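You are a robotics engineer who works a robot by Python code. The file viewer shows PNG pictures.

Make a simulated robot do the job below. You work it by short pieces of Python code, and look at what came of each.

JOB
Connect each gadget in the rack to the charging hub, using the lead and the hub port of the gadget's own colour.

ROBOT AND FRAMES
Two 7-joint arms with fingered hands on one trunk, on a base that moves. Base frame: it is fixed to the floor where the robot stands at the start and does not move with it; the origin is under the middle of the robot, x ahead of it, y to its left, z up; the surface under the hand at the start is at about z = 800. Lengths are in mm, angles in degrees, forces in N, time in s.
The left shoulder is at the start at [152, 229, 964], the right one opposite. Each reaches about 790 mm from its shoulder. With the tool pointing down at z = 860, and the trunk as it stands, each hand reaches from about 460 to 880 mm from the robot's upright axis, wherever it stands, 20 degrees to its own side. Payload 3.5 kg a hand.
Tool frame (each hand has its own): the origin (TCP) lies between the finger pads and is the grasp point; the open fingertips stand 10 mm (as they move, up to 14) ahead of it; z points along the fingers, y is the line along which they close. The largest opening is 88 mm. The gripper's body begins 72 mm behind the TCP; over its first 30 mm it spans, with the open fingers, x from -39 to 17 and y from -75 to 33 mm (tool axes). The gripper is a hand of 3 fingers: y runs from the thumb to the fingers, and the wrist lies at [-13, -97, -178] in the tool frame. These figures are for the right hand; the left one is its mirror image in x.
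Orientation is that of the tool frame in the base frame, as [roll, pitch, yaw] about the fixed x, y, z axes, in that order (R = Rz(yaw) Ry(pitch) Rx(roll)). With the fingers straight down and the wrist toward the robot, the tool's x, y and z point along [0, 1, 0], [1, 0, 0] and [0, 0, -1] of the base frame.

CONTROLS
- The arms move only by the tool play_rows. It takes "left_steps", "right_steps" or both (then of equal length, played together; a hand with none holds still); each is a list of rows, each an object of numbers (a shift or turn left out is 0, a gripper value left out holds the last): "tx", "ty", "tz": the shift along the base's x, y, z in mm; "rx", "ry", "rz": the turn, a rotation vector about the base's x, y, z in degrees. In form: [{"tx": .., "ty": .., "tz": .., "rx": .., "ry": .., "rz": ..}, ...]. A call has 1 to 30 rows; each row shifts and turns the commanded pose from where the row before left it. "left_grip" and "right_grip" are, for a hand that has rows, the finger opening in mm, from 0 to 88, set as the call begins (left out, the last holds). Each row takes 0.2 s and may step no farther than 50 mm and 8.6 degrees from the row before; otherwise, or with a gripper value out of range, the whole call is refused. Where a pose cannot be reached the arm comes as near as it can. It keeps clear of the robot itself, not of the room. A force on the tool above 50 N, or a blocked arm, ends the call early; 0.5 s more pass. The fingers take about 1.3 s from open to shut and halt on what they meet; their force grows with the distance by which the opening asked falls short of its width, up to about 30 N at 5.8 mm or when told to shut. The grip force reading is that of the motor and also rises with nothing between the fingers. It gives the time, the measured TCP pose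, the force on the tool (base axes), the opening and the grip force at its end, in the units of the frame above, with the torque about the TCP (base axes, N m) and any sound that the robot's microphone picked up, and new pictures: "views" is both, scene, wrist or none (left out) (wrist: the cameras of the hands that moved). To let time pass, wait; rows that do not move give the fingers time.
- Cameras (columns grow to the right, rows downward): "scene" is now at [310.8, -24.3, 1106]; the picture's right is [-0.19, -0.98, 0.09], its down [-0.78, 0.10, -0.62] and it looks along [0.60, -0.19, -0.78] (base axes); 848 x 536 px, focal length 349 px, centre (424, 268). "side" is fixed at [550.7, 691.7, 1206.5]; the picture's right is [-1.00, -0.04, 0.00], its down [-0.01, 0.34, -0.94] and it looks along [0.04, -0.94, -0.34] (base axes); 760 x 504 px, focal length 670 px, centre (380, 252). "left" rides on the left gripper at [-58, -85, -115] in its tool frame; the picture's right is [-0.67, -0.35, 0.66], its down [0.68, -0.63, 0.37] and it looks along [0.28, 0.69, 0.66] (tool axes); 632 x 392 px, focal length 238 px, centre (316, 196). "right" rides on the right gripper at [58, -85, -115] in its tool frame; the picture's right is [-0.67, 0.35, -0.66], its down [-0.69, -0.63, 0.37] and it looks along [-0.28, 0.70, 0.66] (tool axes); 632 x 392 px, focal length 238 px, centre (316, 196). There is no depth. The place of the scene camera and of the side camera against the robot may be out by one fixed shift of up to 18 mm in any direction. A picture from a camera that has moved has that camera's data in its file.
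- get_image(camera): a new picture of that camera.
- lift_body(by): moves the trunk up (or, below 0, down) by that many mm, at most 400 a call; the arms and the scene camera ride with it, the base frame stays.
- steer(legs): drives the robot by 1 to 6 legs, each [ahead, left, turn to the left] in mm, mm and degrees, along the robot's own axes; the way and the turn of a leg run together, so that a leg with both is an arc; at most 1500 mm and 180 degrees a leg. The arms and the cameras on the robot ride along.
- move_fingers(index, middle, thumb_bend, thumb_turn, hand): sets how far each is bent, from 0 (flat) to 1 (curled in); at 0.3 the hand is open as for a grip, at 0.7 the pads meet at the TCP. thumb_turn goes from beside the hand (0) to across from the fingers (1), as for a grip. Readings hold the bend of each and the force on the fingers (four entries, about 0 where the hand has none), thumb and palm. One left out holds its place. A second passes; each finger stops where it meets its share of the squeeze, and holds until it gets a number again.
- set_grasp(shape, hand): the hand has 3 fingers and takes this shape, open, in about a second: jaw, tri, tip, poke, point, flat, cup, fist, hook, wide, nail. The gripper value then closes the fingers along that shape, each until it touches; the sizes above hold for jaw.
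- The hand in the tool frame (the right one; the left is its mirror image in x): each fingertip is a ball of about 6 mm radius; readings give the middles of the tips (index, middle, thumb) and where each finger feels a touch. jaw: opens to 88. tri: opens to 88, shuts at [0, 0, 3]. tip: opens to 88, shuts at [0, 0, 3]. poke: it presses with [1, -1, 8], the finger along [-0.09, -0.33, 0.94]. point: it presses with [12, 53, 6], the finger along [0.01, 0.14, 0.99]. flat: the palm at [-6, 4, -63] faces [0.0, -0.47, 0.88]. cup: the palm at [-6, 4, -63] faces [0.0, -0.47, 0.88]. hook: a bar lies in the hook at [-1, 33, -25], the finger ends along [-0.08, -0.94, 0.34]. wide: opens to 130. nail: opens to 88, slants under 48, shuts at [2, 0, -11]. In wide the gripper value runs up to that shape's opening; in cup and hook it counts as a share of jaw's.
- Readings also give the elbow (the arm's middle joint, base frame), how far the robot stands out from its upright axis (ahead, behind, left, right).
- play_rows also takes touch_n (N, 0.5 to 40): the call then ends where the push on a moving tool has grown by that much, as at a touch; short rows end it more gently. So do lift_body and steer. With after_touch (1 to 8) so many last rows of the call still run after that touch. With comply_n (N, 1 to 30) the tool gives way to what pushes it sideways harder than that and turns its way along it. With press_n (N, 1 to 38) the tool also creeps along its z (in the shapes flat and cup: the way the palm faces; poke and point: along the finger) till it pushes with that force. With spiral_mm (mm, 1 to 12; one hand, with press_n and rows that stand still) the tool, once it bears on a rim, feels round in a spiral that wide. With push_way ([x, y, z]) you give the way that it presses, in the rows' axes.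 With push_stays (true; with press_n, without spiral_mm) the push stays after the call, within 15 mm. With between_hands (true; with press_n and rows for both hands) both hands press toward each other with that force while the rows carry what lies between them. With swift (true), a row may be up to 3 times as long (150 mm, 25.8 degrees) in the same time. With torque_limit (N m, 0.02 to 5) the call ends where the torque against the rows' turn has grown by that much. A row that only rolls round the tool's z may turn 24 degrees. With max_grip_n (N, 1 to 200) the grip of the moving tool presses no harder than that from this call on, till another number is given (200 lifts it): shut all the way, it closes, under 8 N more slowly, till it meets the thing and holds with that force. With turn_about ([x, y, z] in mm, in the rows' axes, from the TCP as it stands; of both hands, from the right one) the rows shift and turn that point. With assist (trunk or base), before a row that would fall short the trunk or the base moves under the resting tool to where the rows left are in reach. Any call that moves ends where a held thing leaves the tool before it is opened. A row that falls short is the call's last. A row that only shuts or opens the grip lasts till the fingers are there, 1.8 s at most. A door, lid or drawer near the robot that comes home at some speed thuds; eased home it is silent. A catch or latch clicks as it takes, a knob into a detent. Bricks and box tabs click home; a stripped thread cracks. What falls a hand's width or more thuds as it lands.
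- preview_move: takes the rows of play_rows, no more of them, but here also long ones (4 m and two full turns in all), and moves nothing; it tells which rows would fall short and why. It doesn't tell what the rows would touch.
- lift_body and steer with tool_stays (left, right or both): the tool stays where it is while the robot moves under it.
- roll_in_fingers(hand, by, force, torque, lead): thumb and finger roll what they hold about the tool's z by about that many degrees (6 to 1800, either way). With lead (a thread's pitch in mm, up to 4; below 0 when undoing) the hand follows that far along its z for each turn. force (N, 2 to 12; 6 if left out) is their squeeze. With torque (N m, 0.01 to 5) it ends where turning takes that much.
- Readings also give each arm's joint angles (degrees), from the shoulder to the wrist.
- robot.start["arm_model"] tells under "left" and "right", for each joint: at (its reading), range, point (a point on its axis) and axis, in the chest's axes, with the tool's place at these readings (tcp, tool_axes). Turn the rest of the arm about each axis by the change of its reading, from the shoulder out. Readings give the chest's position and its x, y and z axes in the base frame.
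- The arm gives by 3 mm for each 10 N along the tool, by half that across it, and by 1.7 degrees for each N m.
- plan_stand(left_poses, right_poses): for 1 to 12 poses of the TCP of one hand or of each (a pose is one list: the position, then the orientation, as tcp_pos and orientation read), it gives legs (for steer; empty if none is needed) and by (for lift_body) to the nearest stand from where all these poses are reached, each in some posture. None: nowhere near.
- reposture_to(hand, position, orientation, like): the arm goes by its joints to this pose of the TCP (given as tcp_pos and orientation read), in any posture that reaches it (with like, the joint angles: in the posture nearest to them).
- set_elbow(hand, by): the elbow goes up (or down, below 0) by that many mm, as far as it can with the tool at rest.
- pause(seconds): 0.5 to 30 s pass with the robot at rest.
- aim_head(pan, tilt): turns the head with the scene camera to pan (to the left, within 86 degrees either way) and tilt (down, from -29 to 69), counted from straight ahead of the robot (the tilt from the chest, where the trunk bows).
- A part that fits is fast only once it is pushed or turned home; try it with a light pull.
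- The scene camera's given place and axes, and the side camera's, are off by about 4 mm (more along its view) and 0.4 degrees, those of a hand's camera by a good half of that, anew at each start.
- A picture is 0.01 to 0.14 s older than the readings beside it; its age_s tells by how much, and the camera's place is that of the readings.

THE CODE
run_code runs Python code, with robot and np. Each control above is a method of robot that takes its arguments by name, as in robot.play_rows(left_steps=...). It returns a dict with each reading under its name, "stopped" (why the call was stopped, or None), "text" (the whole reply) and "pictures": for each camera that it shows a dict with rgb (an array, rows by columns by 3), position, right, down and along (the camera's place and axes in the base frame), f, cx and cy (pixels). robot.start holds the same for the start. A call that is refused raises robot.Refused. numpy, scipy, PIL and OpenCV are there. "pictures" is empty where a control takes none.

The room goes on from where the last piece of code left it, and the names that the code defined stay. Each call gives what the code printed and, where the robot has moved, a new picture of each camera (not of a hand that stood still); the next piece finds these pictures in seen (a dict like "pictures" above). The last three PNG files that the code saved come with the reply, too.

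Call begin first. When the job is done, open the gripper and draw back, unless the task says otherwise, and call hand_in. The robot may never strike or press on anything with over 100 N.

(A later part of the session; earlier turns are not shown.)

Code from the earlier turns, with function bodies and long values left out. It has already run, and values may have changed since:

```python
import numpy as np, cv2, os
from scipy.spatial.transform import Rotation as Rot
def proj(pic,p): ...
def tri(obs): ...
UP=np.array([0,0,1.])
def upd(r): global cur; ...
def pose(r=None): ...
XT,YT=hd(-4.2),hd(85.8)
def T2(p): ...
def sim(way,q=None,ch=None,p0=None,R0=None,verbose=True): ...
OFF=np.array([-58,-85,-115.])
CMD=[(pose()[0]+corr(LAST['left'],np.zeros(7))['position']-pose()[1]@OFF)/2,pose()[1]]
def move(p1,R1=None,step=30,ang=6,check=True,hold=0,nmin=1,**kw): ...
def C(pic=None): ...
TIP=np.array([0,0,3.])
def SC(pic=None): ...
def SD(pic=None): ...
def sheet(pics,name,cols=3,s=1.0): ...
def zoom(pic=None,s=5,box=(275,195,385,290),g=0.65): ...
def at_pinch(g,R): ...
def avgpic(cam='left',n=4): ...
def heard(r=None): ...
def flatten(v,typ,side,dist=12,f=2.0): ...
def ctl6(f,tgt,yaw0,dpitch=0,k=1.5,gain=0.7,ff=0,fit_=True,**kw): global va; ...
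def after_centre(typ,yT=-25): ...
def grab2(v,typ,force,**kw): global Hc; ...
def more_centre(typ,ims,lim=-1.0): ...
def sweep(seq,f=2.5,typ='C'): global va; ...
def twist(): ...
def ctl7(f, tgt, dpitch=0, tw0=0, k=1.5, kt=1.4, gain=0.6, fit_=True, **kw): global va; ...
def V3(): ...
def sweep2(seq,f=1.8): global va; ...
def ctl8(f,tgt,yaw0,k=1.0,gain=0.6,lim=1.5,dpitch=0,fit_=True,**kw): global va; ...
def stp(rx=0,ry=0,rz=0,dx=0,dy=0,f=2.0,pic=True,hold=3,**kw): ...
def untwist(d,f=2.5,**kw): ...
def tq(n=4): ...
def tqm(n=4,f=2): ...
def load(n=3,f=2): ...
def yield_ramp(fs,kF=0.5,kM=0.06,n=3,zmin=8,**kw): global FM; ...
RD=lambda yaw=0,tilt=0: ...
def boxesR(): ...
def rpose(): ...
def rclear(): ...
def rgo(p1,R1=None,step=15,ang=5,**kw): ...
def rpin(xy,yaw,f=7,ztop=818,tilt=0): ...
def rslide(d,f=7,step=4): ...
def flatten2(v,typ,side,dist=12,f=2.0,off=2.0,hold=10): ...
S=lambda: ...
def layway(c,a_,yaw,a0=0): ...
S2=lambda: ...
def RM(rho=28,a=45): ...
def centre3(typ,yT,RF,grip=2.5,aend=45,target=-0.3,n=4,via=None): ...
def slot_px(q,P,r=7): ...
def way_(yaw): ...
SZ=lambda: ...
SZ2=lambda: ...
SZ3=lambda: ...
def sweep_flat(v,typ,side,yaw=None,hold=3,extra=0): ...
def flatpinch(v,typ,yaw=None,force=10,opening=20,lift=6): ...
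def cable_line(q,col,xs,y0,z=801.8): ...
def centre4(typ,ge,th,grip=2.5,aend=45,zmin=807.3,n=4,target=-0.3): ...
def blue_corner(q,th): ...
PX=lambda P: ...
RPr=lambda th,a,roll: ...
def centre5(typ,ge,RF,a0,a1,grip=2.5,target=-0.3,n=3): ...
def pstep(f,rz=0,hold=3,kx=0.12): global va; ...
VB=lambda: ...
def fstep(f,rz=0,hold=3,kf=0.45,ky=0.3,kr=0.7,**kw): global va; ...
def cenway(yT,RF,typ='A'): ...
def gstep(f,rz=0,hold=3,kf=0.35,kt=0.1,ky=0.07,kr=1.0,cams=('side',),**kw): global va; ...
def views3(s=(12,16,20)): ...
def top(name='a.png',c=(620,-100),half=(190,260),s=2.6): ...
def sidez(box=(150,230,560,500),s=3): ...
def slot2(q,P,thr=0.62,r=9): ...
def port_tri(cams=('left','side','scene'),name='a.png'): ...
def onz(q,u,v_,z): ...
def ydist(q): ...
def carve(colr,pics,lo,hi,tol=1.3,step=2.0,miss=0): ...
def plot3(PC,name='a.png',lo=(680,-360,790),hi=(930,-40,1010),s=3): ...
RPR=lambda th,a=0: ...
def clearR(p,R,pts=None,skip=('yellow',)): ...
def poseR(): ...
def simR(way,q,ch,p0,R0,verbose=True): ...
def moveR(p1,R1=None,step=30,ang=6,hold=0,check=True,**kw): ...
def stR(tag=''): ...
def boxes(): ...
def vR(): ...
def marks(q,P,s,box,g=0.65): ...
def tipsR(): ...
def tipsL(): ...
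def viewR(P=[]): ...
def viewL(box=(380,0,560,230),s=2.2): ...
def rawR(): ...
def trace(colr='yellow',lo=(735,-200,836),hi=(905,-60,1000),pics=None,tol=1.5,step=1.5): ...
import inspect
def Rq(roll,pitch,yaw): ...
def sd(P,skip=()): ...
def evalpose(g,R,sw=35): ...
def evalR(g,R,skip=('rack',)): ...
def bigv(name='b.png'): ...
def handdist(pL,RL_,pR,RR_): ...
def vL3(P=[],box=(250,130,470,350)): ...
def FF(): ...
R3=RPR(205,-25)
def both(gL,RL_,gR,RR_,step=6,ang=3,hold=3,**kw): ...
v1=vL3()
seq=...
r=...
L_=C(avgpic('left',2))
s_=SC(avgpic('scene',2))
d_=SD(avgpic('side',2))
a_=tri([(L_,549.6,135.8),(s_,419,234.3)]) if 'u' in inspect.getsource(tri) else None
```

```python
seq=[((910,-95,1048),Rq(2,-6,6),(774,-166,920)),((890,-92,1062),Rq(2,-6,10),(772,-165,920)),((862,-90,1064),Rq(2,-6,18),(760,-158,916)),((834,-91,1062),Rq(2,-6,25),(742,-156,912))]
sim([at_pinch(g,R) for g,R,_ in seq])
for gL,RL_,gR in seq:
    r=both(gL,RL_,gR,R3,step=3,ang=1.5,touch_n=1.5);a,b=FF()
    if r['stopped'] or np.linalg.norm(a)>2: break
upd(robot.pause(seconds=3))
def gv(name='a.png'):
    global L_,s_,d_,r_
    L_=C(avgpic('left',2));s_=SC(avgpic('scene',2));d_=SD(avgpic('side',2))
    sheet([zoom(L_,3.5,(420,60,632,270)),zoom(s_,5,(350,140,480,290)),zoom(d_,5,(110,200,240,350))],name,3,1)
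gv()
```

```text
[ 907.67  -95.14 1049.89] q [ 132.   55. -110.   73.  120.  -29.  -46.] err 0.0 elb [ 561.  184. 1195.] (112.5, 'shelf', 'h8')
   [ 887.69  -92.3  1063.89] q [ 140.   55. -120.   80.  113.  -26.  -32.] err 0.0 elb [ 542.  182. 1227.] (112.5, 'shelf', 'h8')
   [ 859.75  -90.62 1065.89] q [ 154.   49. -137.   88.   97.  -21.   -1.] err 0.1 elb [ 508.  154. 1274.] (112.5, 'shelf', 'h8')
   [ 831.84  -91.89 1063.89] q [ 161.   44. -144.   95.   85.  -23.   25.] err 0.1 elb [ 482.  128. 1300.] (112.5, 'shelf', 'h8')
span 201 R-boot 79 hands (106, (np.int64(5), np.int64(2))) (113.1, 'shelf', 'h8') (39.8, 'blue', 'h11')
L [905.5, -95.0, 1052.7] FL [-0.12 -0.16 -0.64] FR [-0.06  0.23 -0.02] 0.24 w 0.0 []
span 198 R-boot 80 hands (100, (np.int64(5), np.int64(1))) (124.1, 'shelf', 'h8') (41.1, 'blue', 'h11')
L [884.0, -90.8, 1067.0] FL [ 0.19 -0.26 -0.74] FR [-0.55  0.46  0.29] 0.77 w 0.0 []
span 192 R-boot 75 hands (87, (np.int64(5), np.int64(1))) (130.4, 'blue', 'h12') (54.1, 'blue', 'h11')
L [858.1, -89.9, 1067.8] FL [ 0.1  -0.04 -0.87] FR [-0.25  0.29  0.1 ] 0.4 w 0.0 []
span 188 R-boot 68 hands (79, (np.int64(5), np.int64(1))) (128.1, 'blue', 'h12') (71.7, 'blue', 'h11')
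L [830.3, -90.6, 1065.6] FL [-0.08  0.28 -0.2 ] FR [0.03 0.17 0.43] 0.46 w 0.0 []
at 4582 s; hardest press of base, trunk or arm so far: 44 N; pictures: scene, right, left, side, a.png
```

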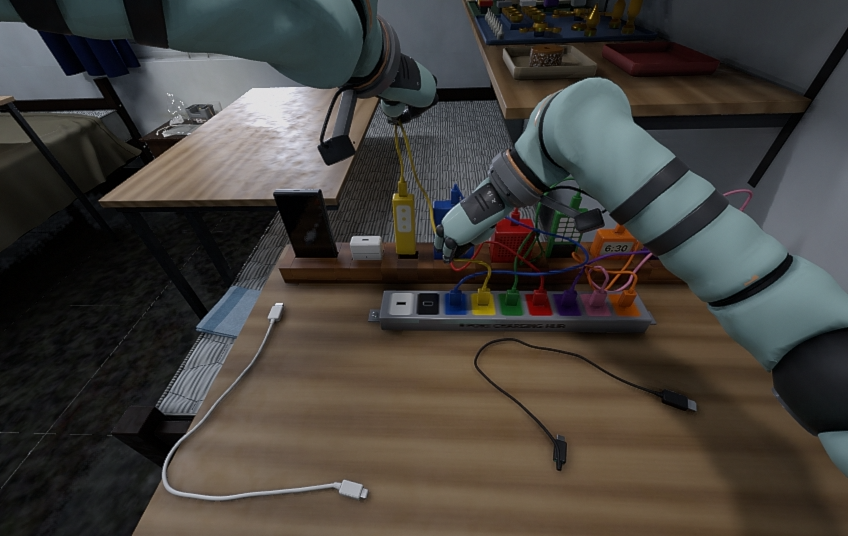

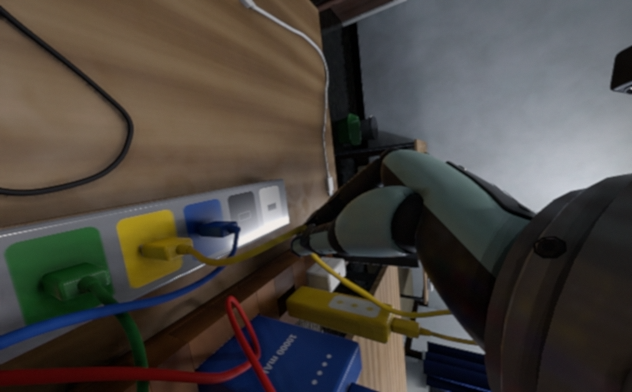

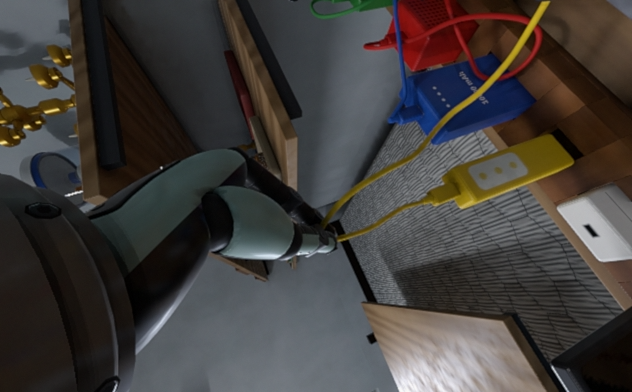

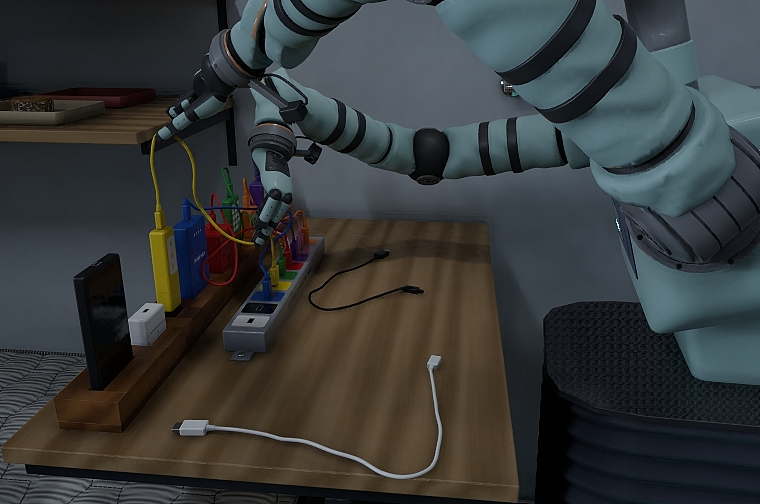

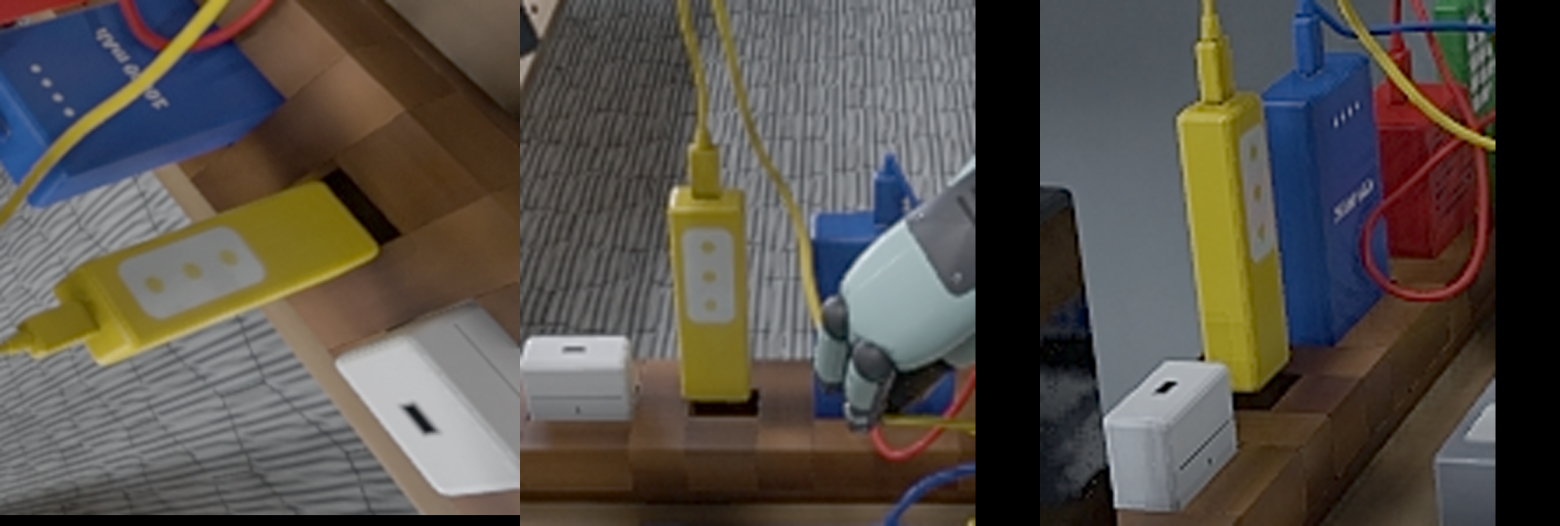

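```python
PC=np.array([843,-93,836.])
def gz(name='a.png',P=[]):
    global L_,s_,d_,OFF
    L_=C(avgpic('left',4));s_=SC(avgpic('scene',4));d_=SD(avgpic('side',4));OFF=[];out=[]
    for q,k,w in ((L_,8,64),(s_,12.8,40),(d_,12.8,40)):
        u,v=proj(q,PC+[0,0,3]).round().astype(int);b=(u-w//2,v-w//2,u+w//2,v+w//2);OFF.append((b[0],b[1],k))
        im=cv2.resize(q['rgb'][b[1]:b[3],b[0]:b[2]].astype(np.float32),None,fx=k,fy=k,interpolation=cv2.INTER_CUBIC);im=(255*(np.clip(im,0,255)/255)**0.65).astype(np.uint8)
        for p in P:
            x,y=((proj(q,p)-b[:2])*k).round().astype(int);cv2.drawMarker(im,(int(x),int(y)),(0,255,255),cv2.MARKER_CROSS,10,1)
        out.append(im)
    sheet(out,name,3,1)
def px(i,x,y): u0,v0,k=OFF[i];return ([L_,s_,d_][i],u0+(x-512*i)/k,v0+y/k)
gz()
```

```text
at 4582 s; hardest press of base, trunk or arm so far: 44 N; pictures: a.png
```

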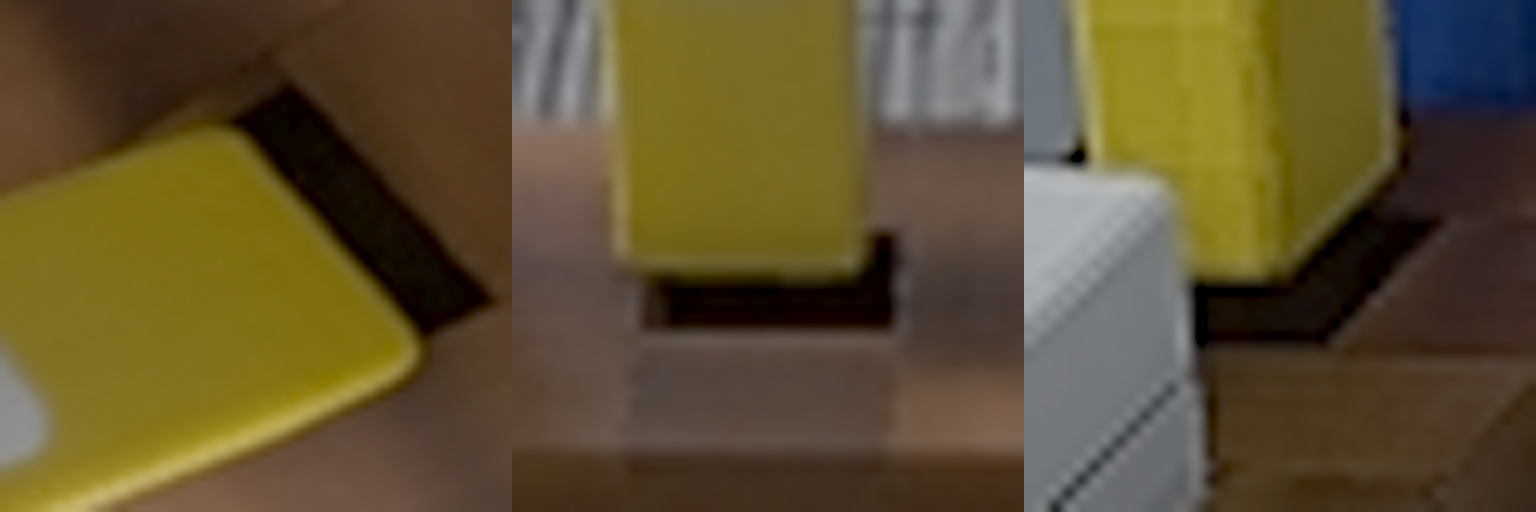

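```python
def t3(*pp):
    p,res=tri([px(i,*c) for i,c in enumerate(pp) if c is not None]);return T2(p)
gl=t3((435,360),(615,280),(1280,285));gr=t3((222,115),(868,280),(1400,168))
pl_=t3((498,302),(640,332),(1328,346));pr_=t3((288,84),(895,330),(1447,220))
print(gl,gr,pl_,pr_);print('shift needed',(pl_+pr_-gl-gr)/2)
for a,b in((gl,gr),(pl_,pr_)): print(np.linalg.norm(a-b),np.degrees(np.arctan2(-(a-b)[0],(a-b)[1])))
```

```text
[838.3  -12.02 844.22] [839.28 -44.48 842.65] [835.47 -14.76 836.89] [836.35 -46.26 836.24]
shift needed [-2.88 -2.26 -6.87]
32.51197429128269 1.7429432203252415
31.518305630202967 1.601126284190007
at 4582 s; hardest press of base, trunk or arm so far: 44 N; pictures: none, as the robot has not moved
```

```python
def nud(dx,dy,dz,step=1.0,hold=3,rv=None,**kw):
    R=CMD[1] if rv is None else Rot.from_rotvec(np.radians(rv)).as_matrix()@CMD[1]
    p0=pose()[0].copy()
    r=move(CMD[0]+CMD[1]@TIP-R@TIP+XT*dx+YT*dy+UP*dz,R,step=step,ang=1,hold=hold,**kw);upd(robot.pause(seconds=1.5))
    d=pose()[0]-p0;print('moved',np.round([d@XT,d@YT,d[2]],1),'F',cur['left_mean force'],heard());return r
nud(-2,-2.3,-4);gz()
```

```text
moved [-1.4 -2.7 -3.5] F [0.19, 0.13, -0.26] []
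at 4585 s; hardest press of base, trunk or arm so far: 44 N; pictures: scene, side, a.png
```

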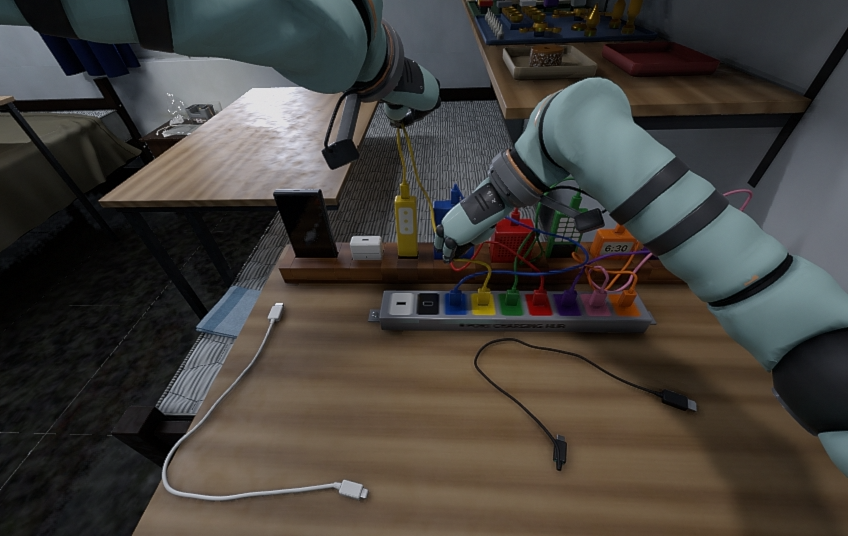

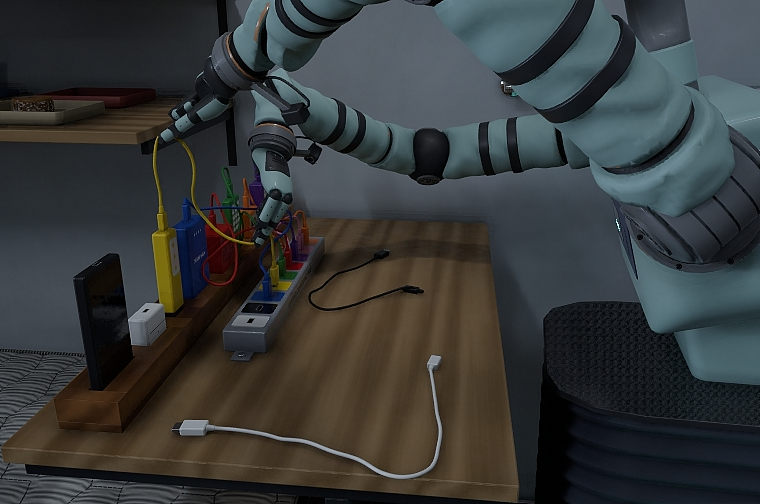

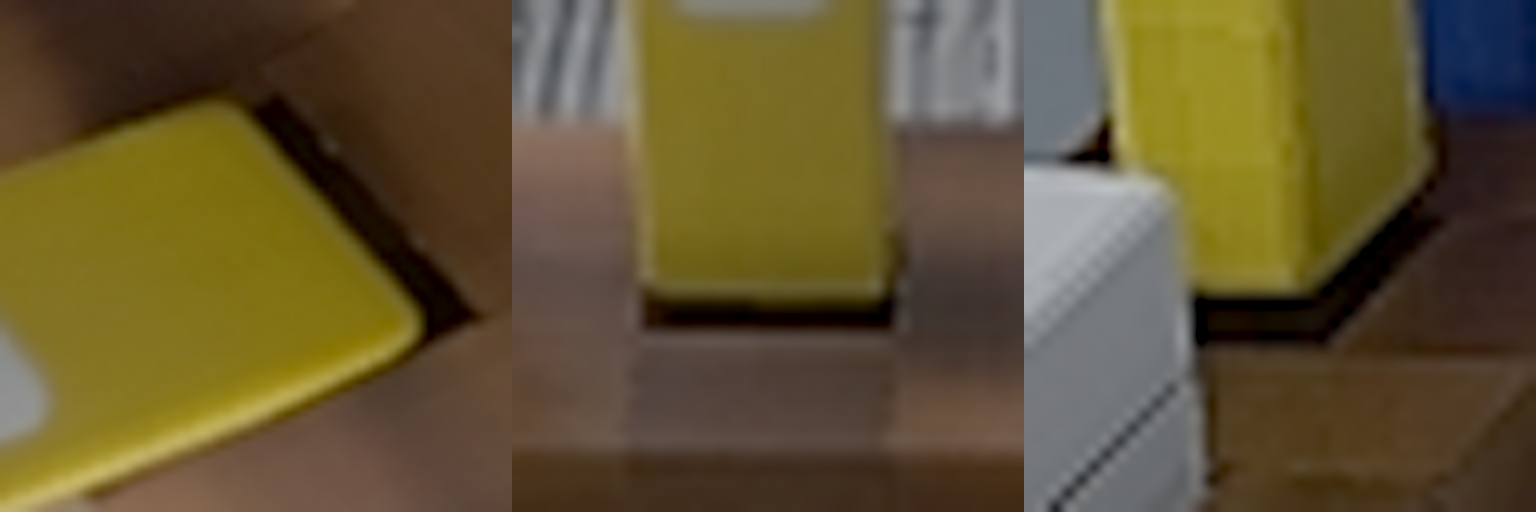

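```python
gl=t3((437,335),(640,305),(1305,300));gr=t3((222,85),(890,305),(1428,182))
pl_=t3((480,318),(640,332),(1328,346));pr_=t3((272,96),(895,330),(1447,220))
print(gl,gr,pl_,pr_);print('shift needed',(pl_+pr_-gl-gr)/2)
nud(0,0,-7.5);gz();gv('b.png')
```

```text
[837.49 -14.98 841.18] [838.04 -47.53 839.86] [836.04 -14.76 836.96] [836.84 -46.31 836.28]
shift needed [-1.32  0.72 -3.9 ]
moved [ 0.5  0.1 -8.8] F [0.16, 0.23, -0.24] []
at 4589 s; hardest press of base, trunk or arm so far: 44 N; pictures: scene, left, side, a.png, b.png
```

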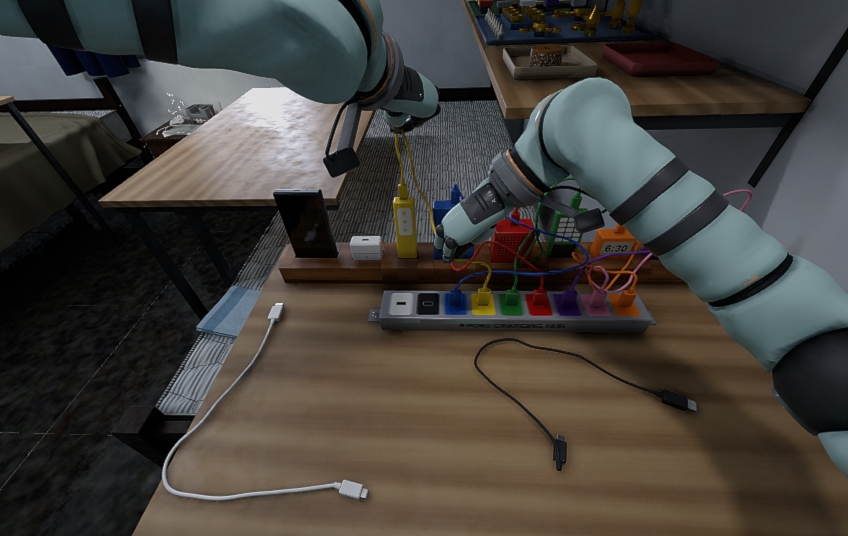

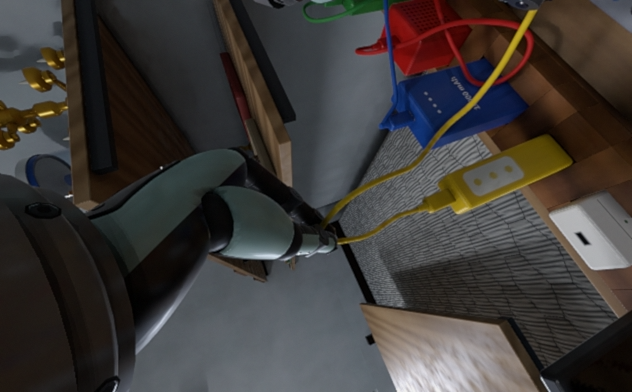

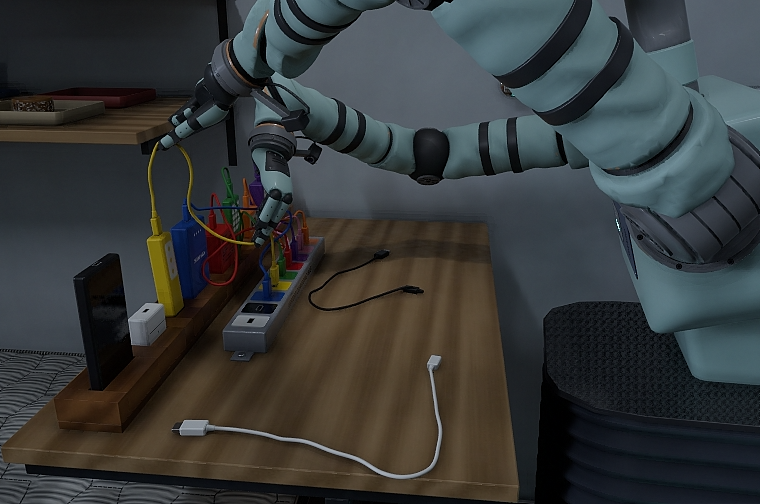

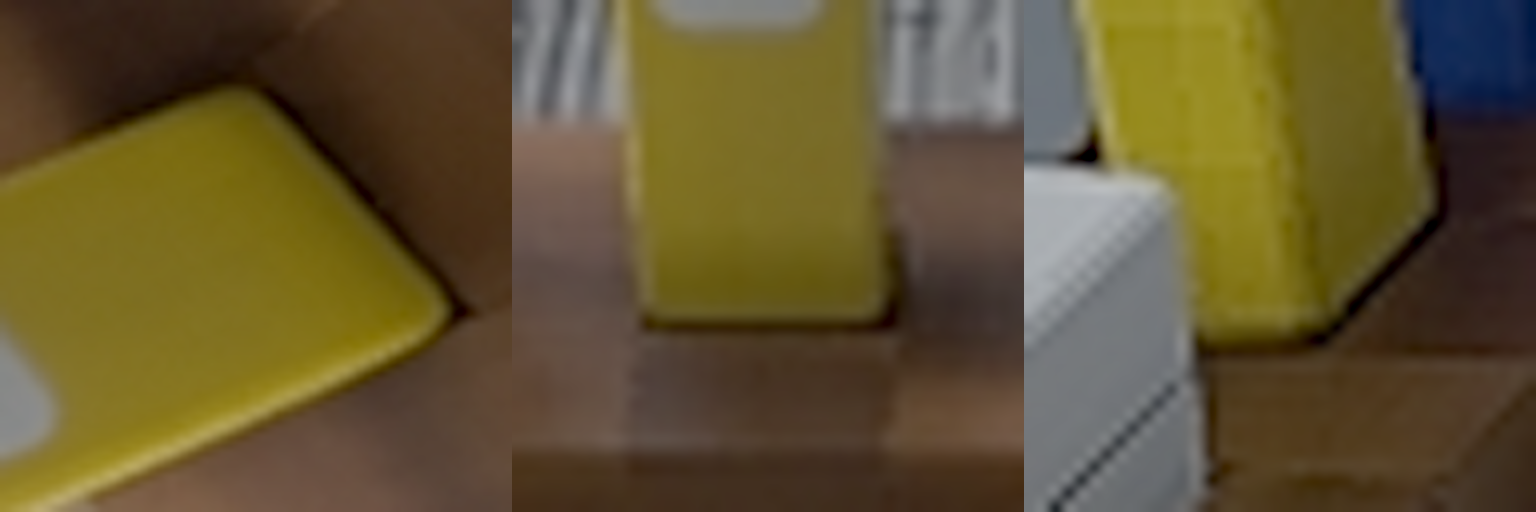

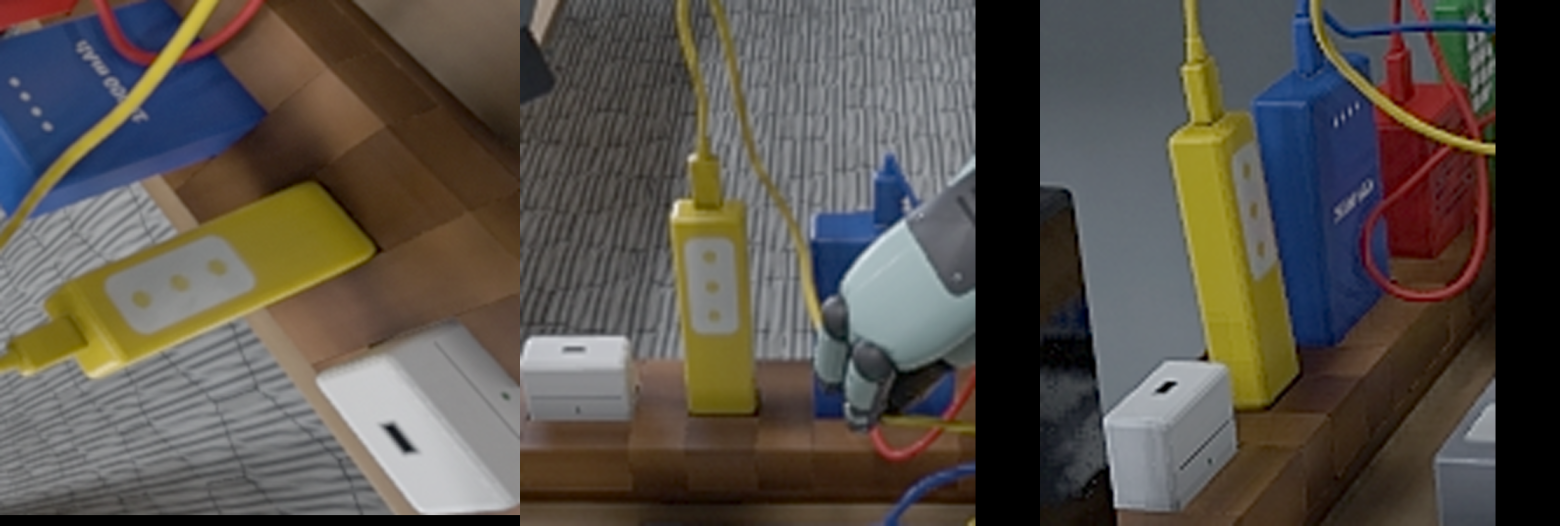

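```python
nud(0.6,0.8,6.0);gz()
```

```text
moved [-0.6  0.3  6.5] F [0.1, -0.06, -0.86] []
at 4593 s; hardest press of base, trunk or arm so far: 44 N; pictures: scene, left, side, a.png
```

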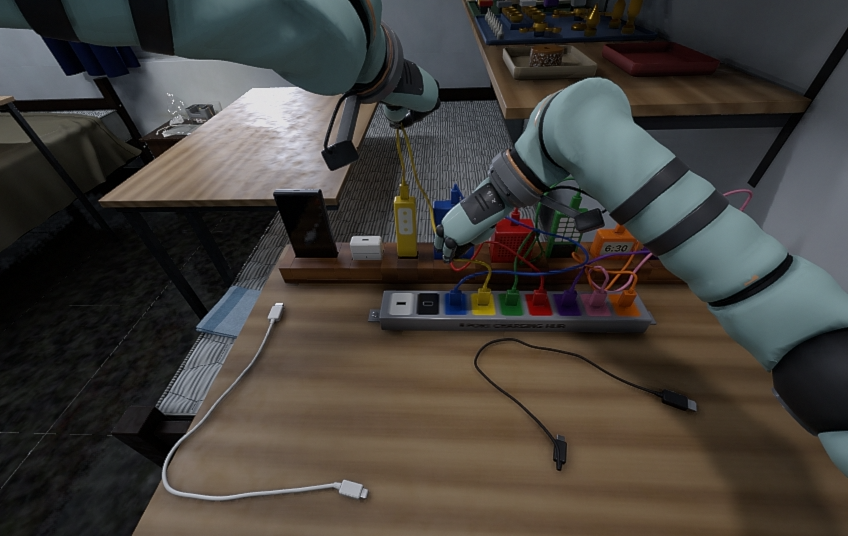

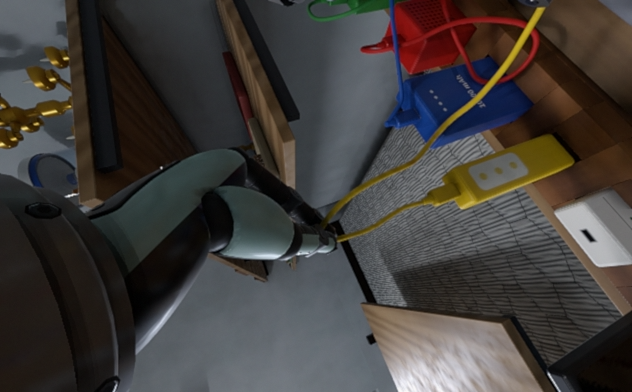

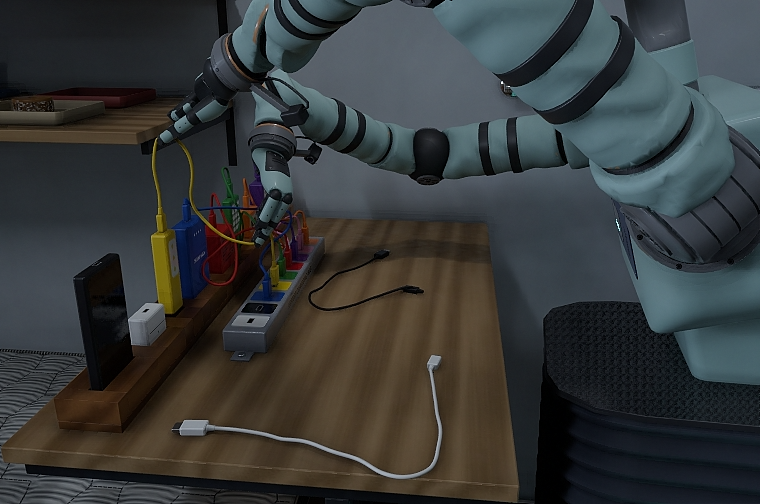

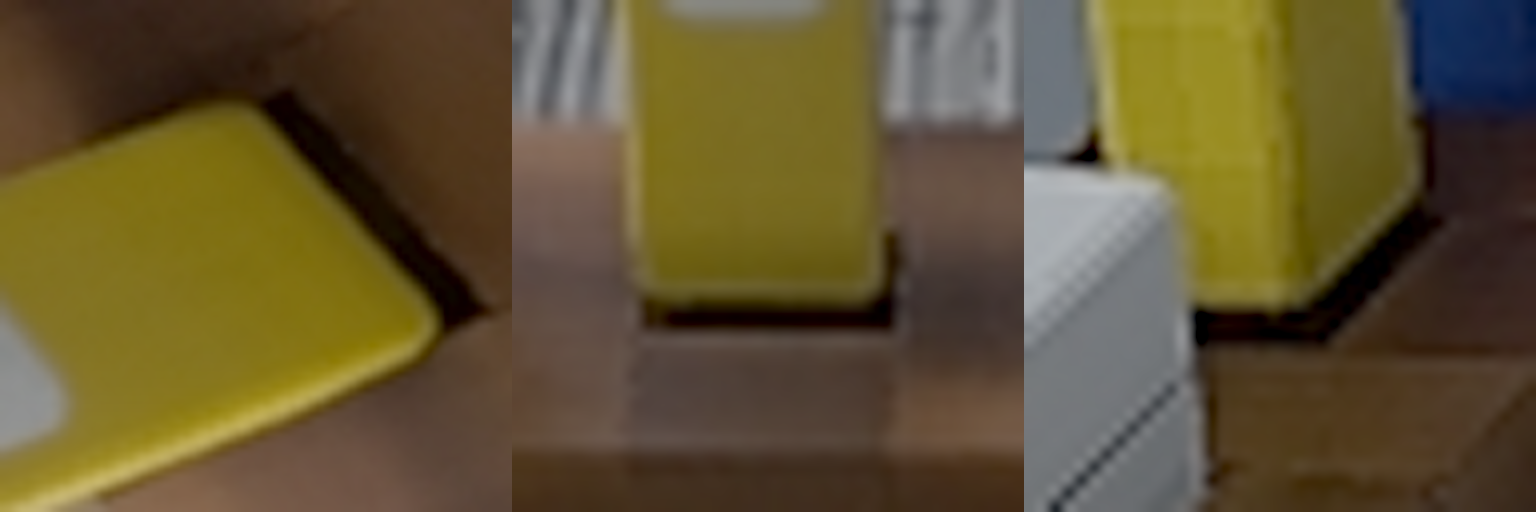

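```python
gl=t3((455,332),(635,310),(1298,315));gr=t3((240,85),(885,310),(1424,195))
pl_=t3((488,312),(640,332),(1328,346));pr_=t3((286,90),(895,330),(1447,220))
print(gl,gr,pl_,pr_);print('shift needed',(pl_+pr_-gl-gr)/2)
nud(0,0,-5.0,step=0.5);gz();gv('b.png')
```

```text
[837.66 -14.26 839.84] [838.08 -46.78 838.74] [835.75 -14.78 836.94] [836.41 -46.21 836.28]
shift needed [-1.79  0.02 -2.68]
moved [-0.4 -0.2 -2.8] F [0.13, 0.34, 0.02] []
at 4597 s; hardest press of base, trunk or arm so far: 44 N; pictures: scene, left, side, a.png, b.png
```

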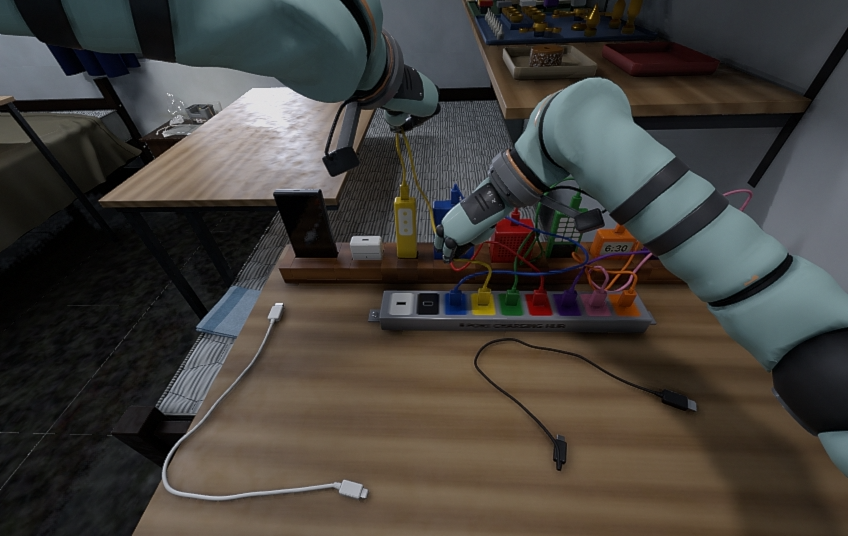

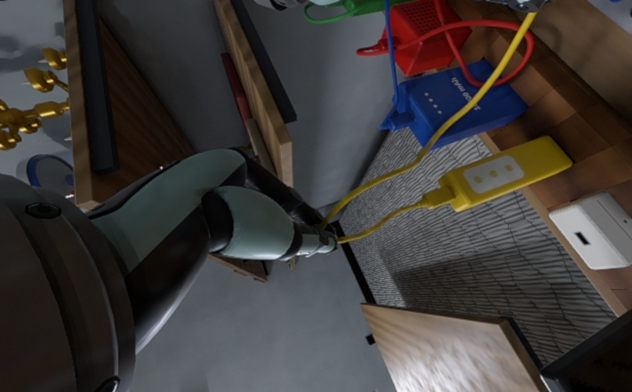

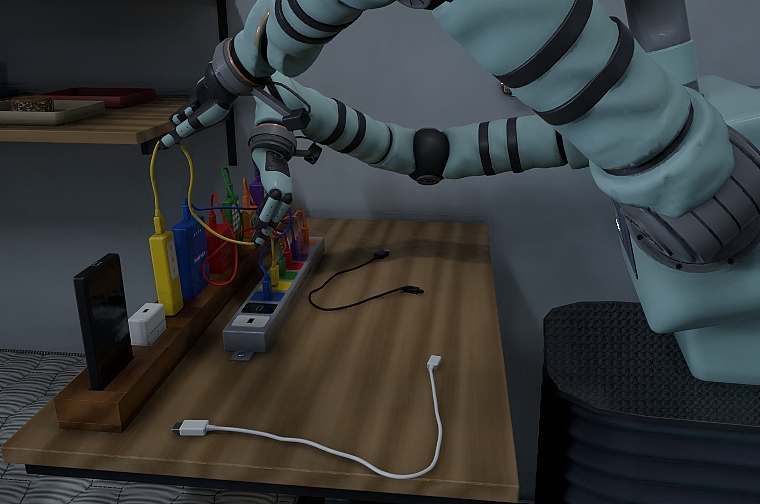

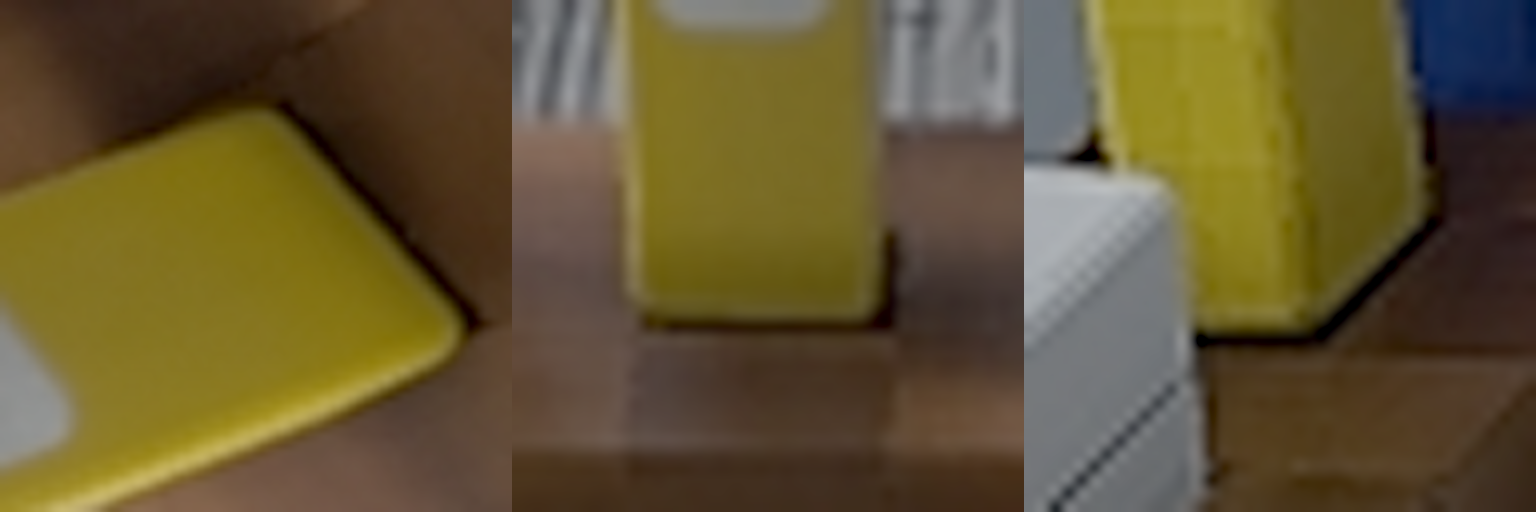

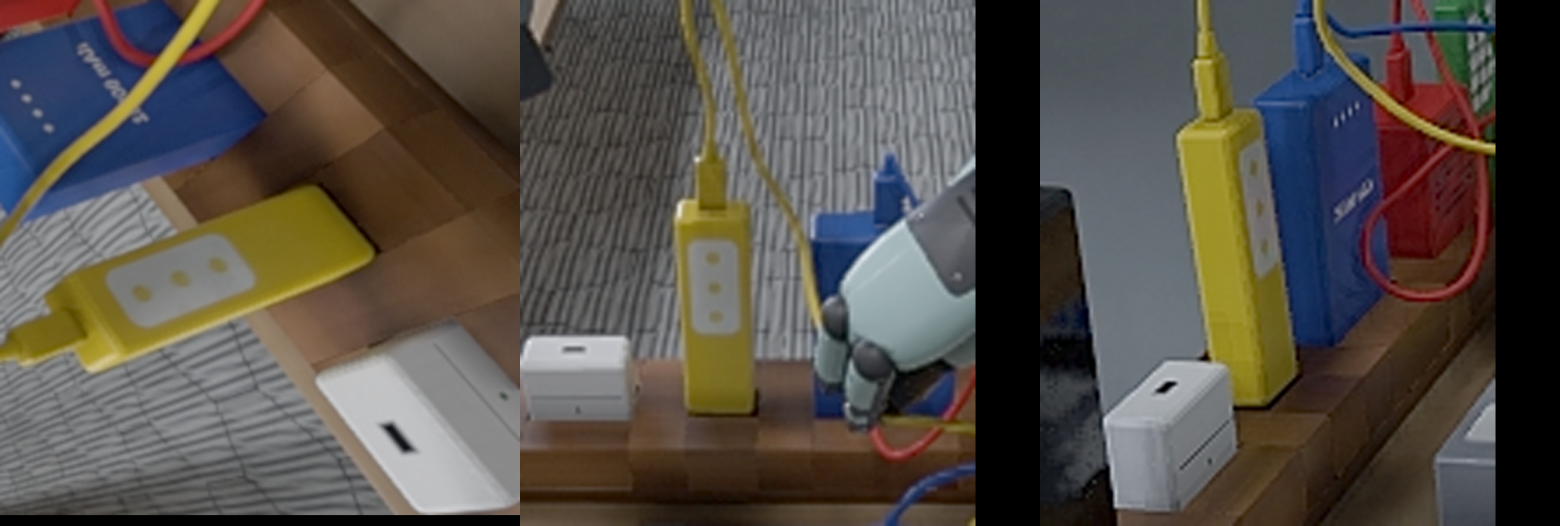

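```python
H0=CMD[0].copy()
nud(-20,-14,-1.5,step=1.5);gz();gv('b.png')
```

```text
moved [-19.1 -13.6  -2.8] F [0.08, 0.02, -0.08] []
at 4602 s; hardest press of base, trunk or arm so far: 44 N; pictures: scene, left, side, a.png, b.png
```

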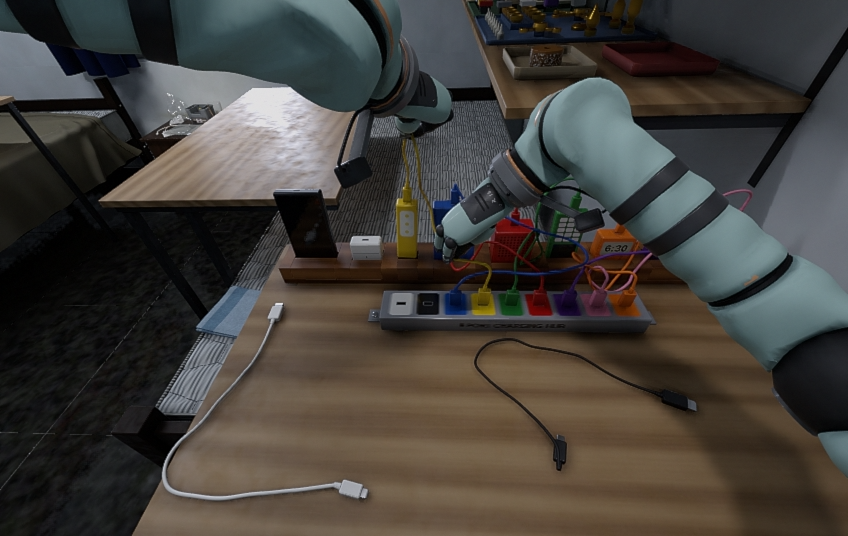

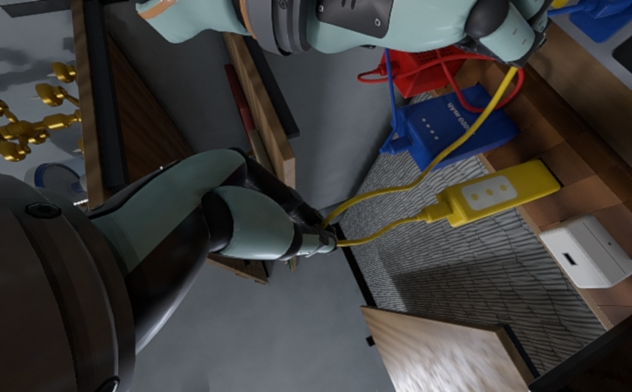

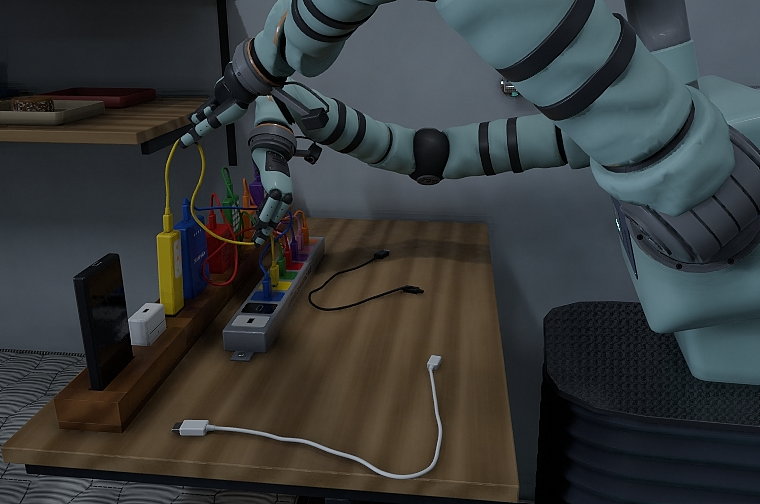

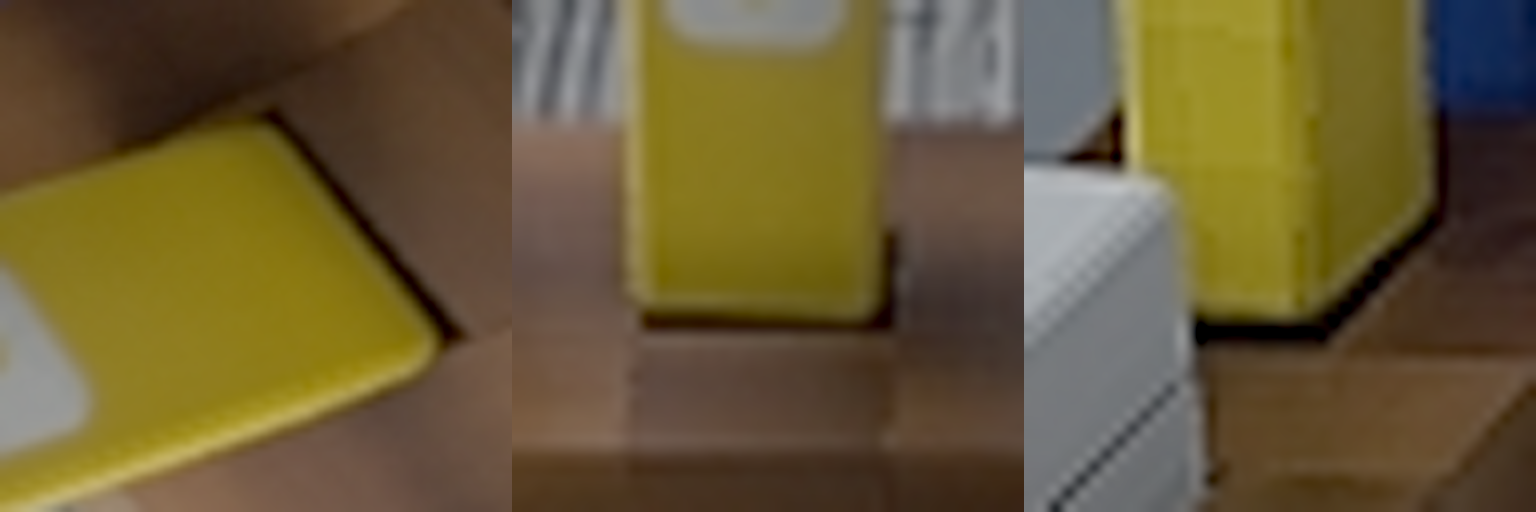

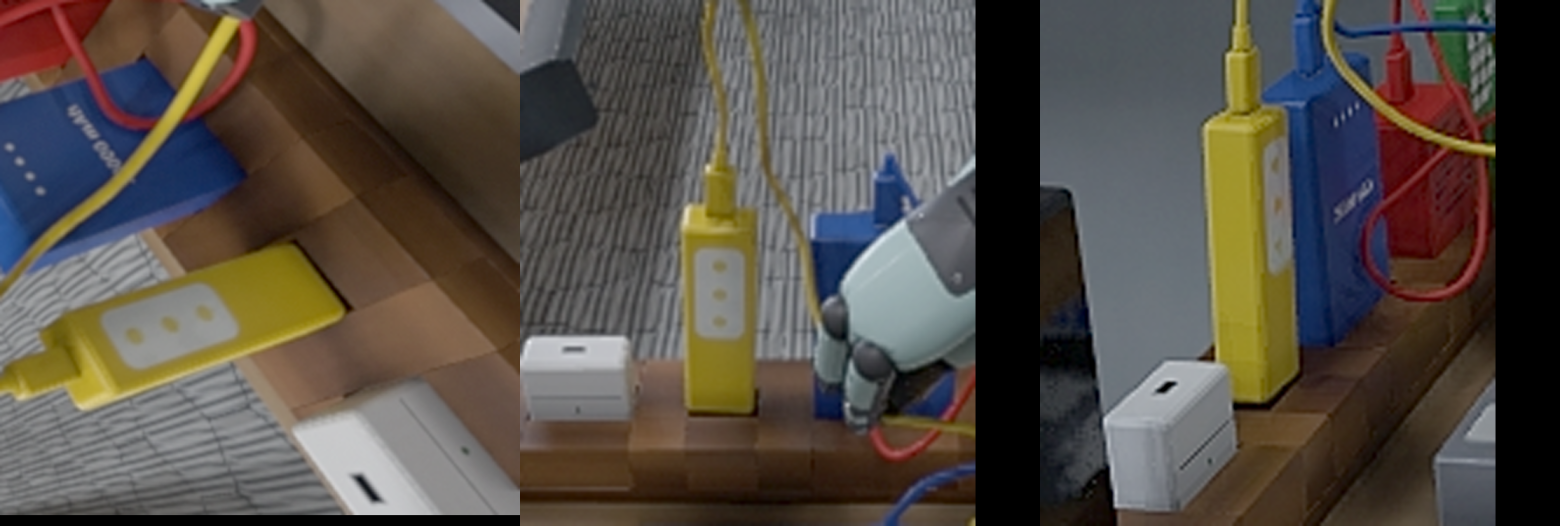

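```python
d=H0-CMD[0];nud(d@XT+1.5,d@YT-1.0,d[2]+5,step=1.5,rv=[0,0,1.0]);upd(robot.pause(seconds=2));gz()
```

```text
moved [21.3 13.3  8.4] F [0.24, 0.22, -0.45] []
at 4610 s; hardest press of base, trunk or arm so far: 44 N; pictures: scene, left, side, a.png
```

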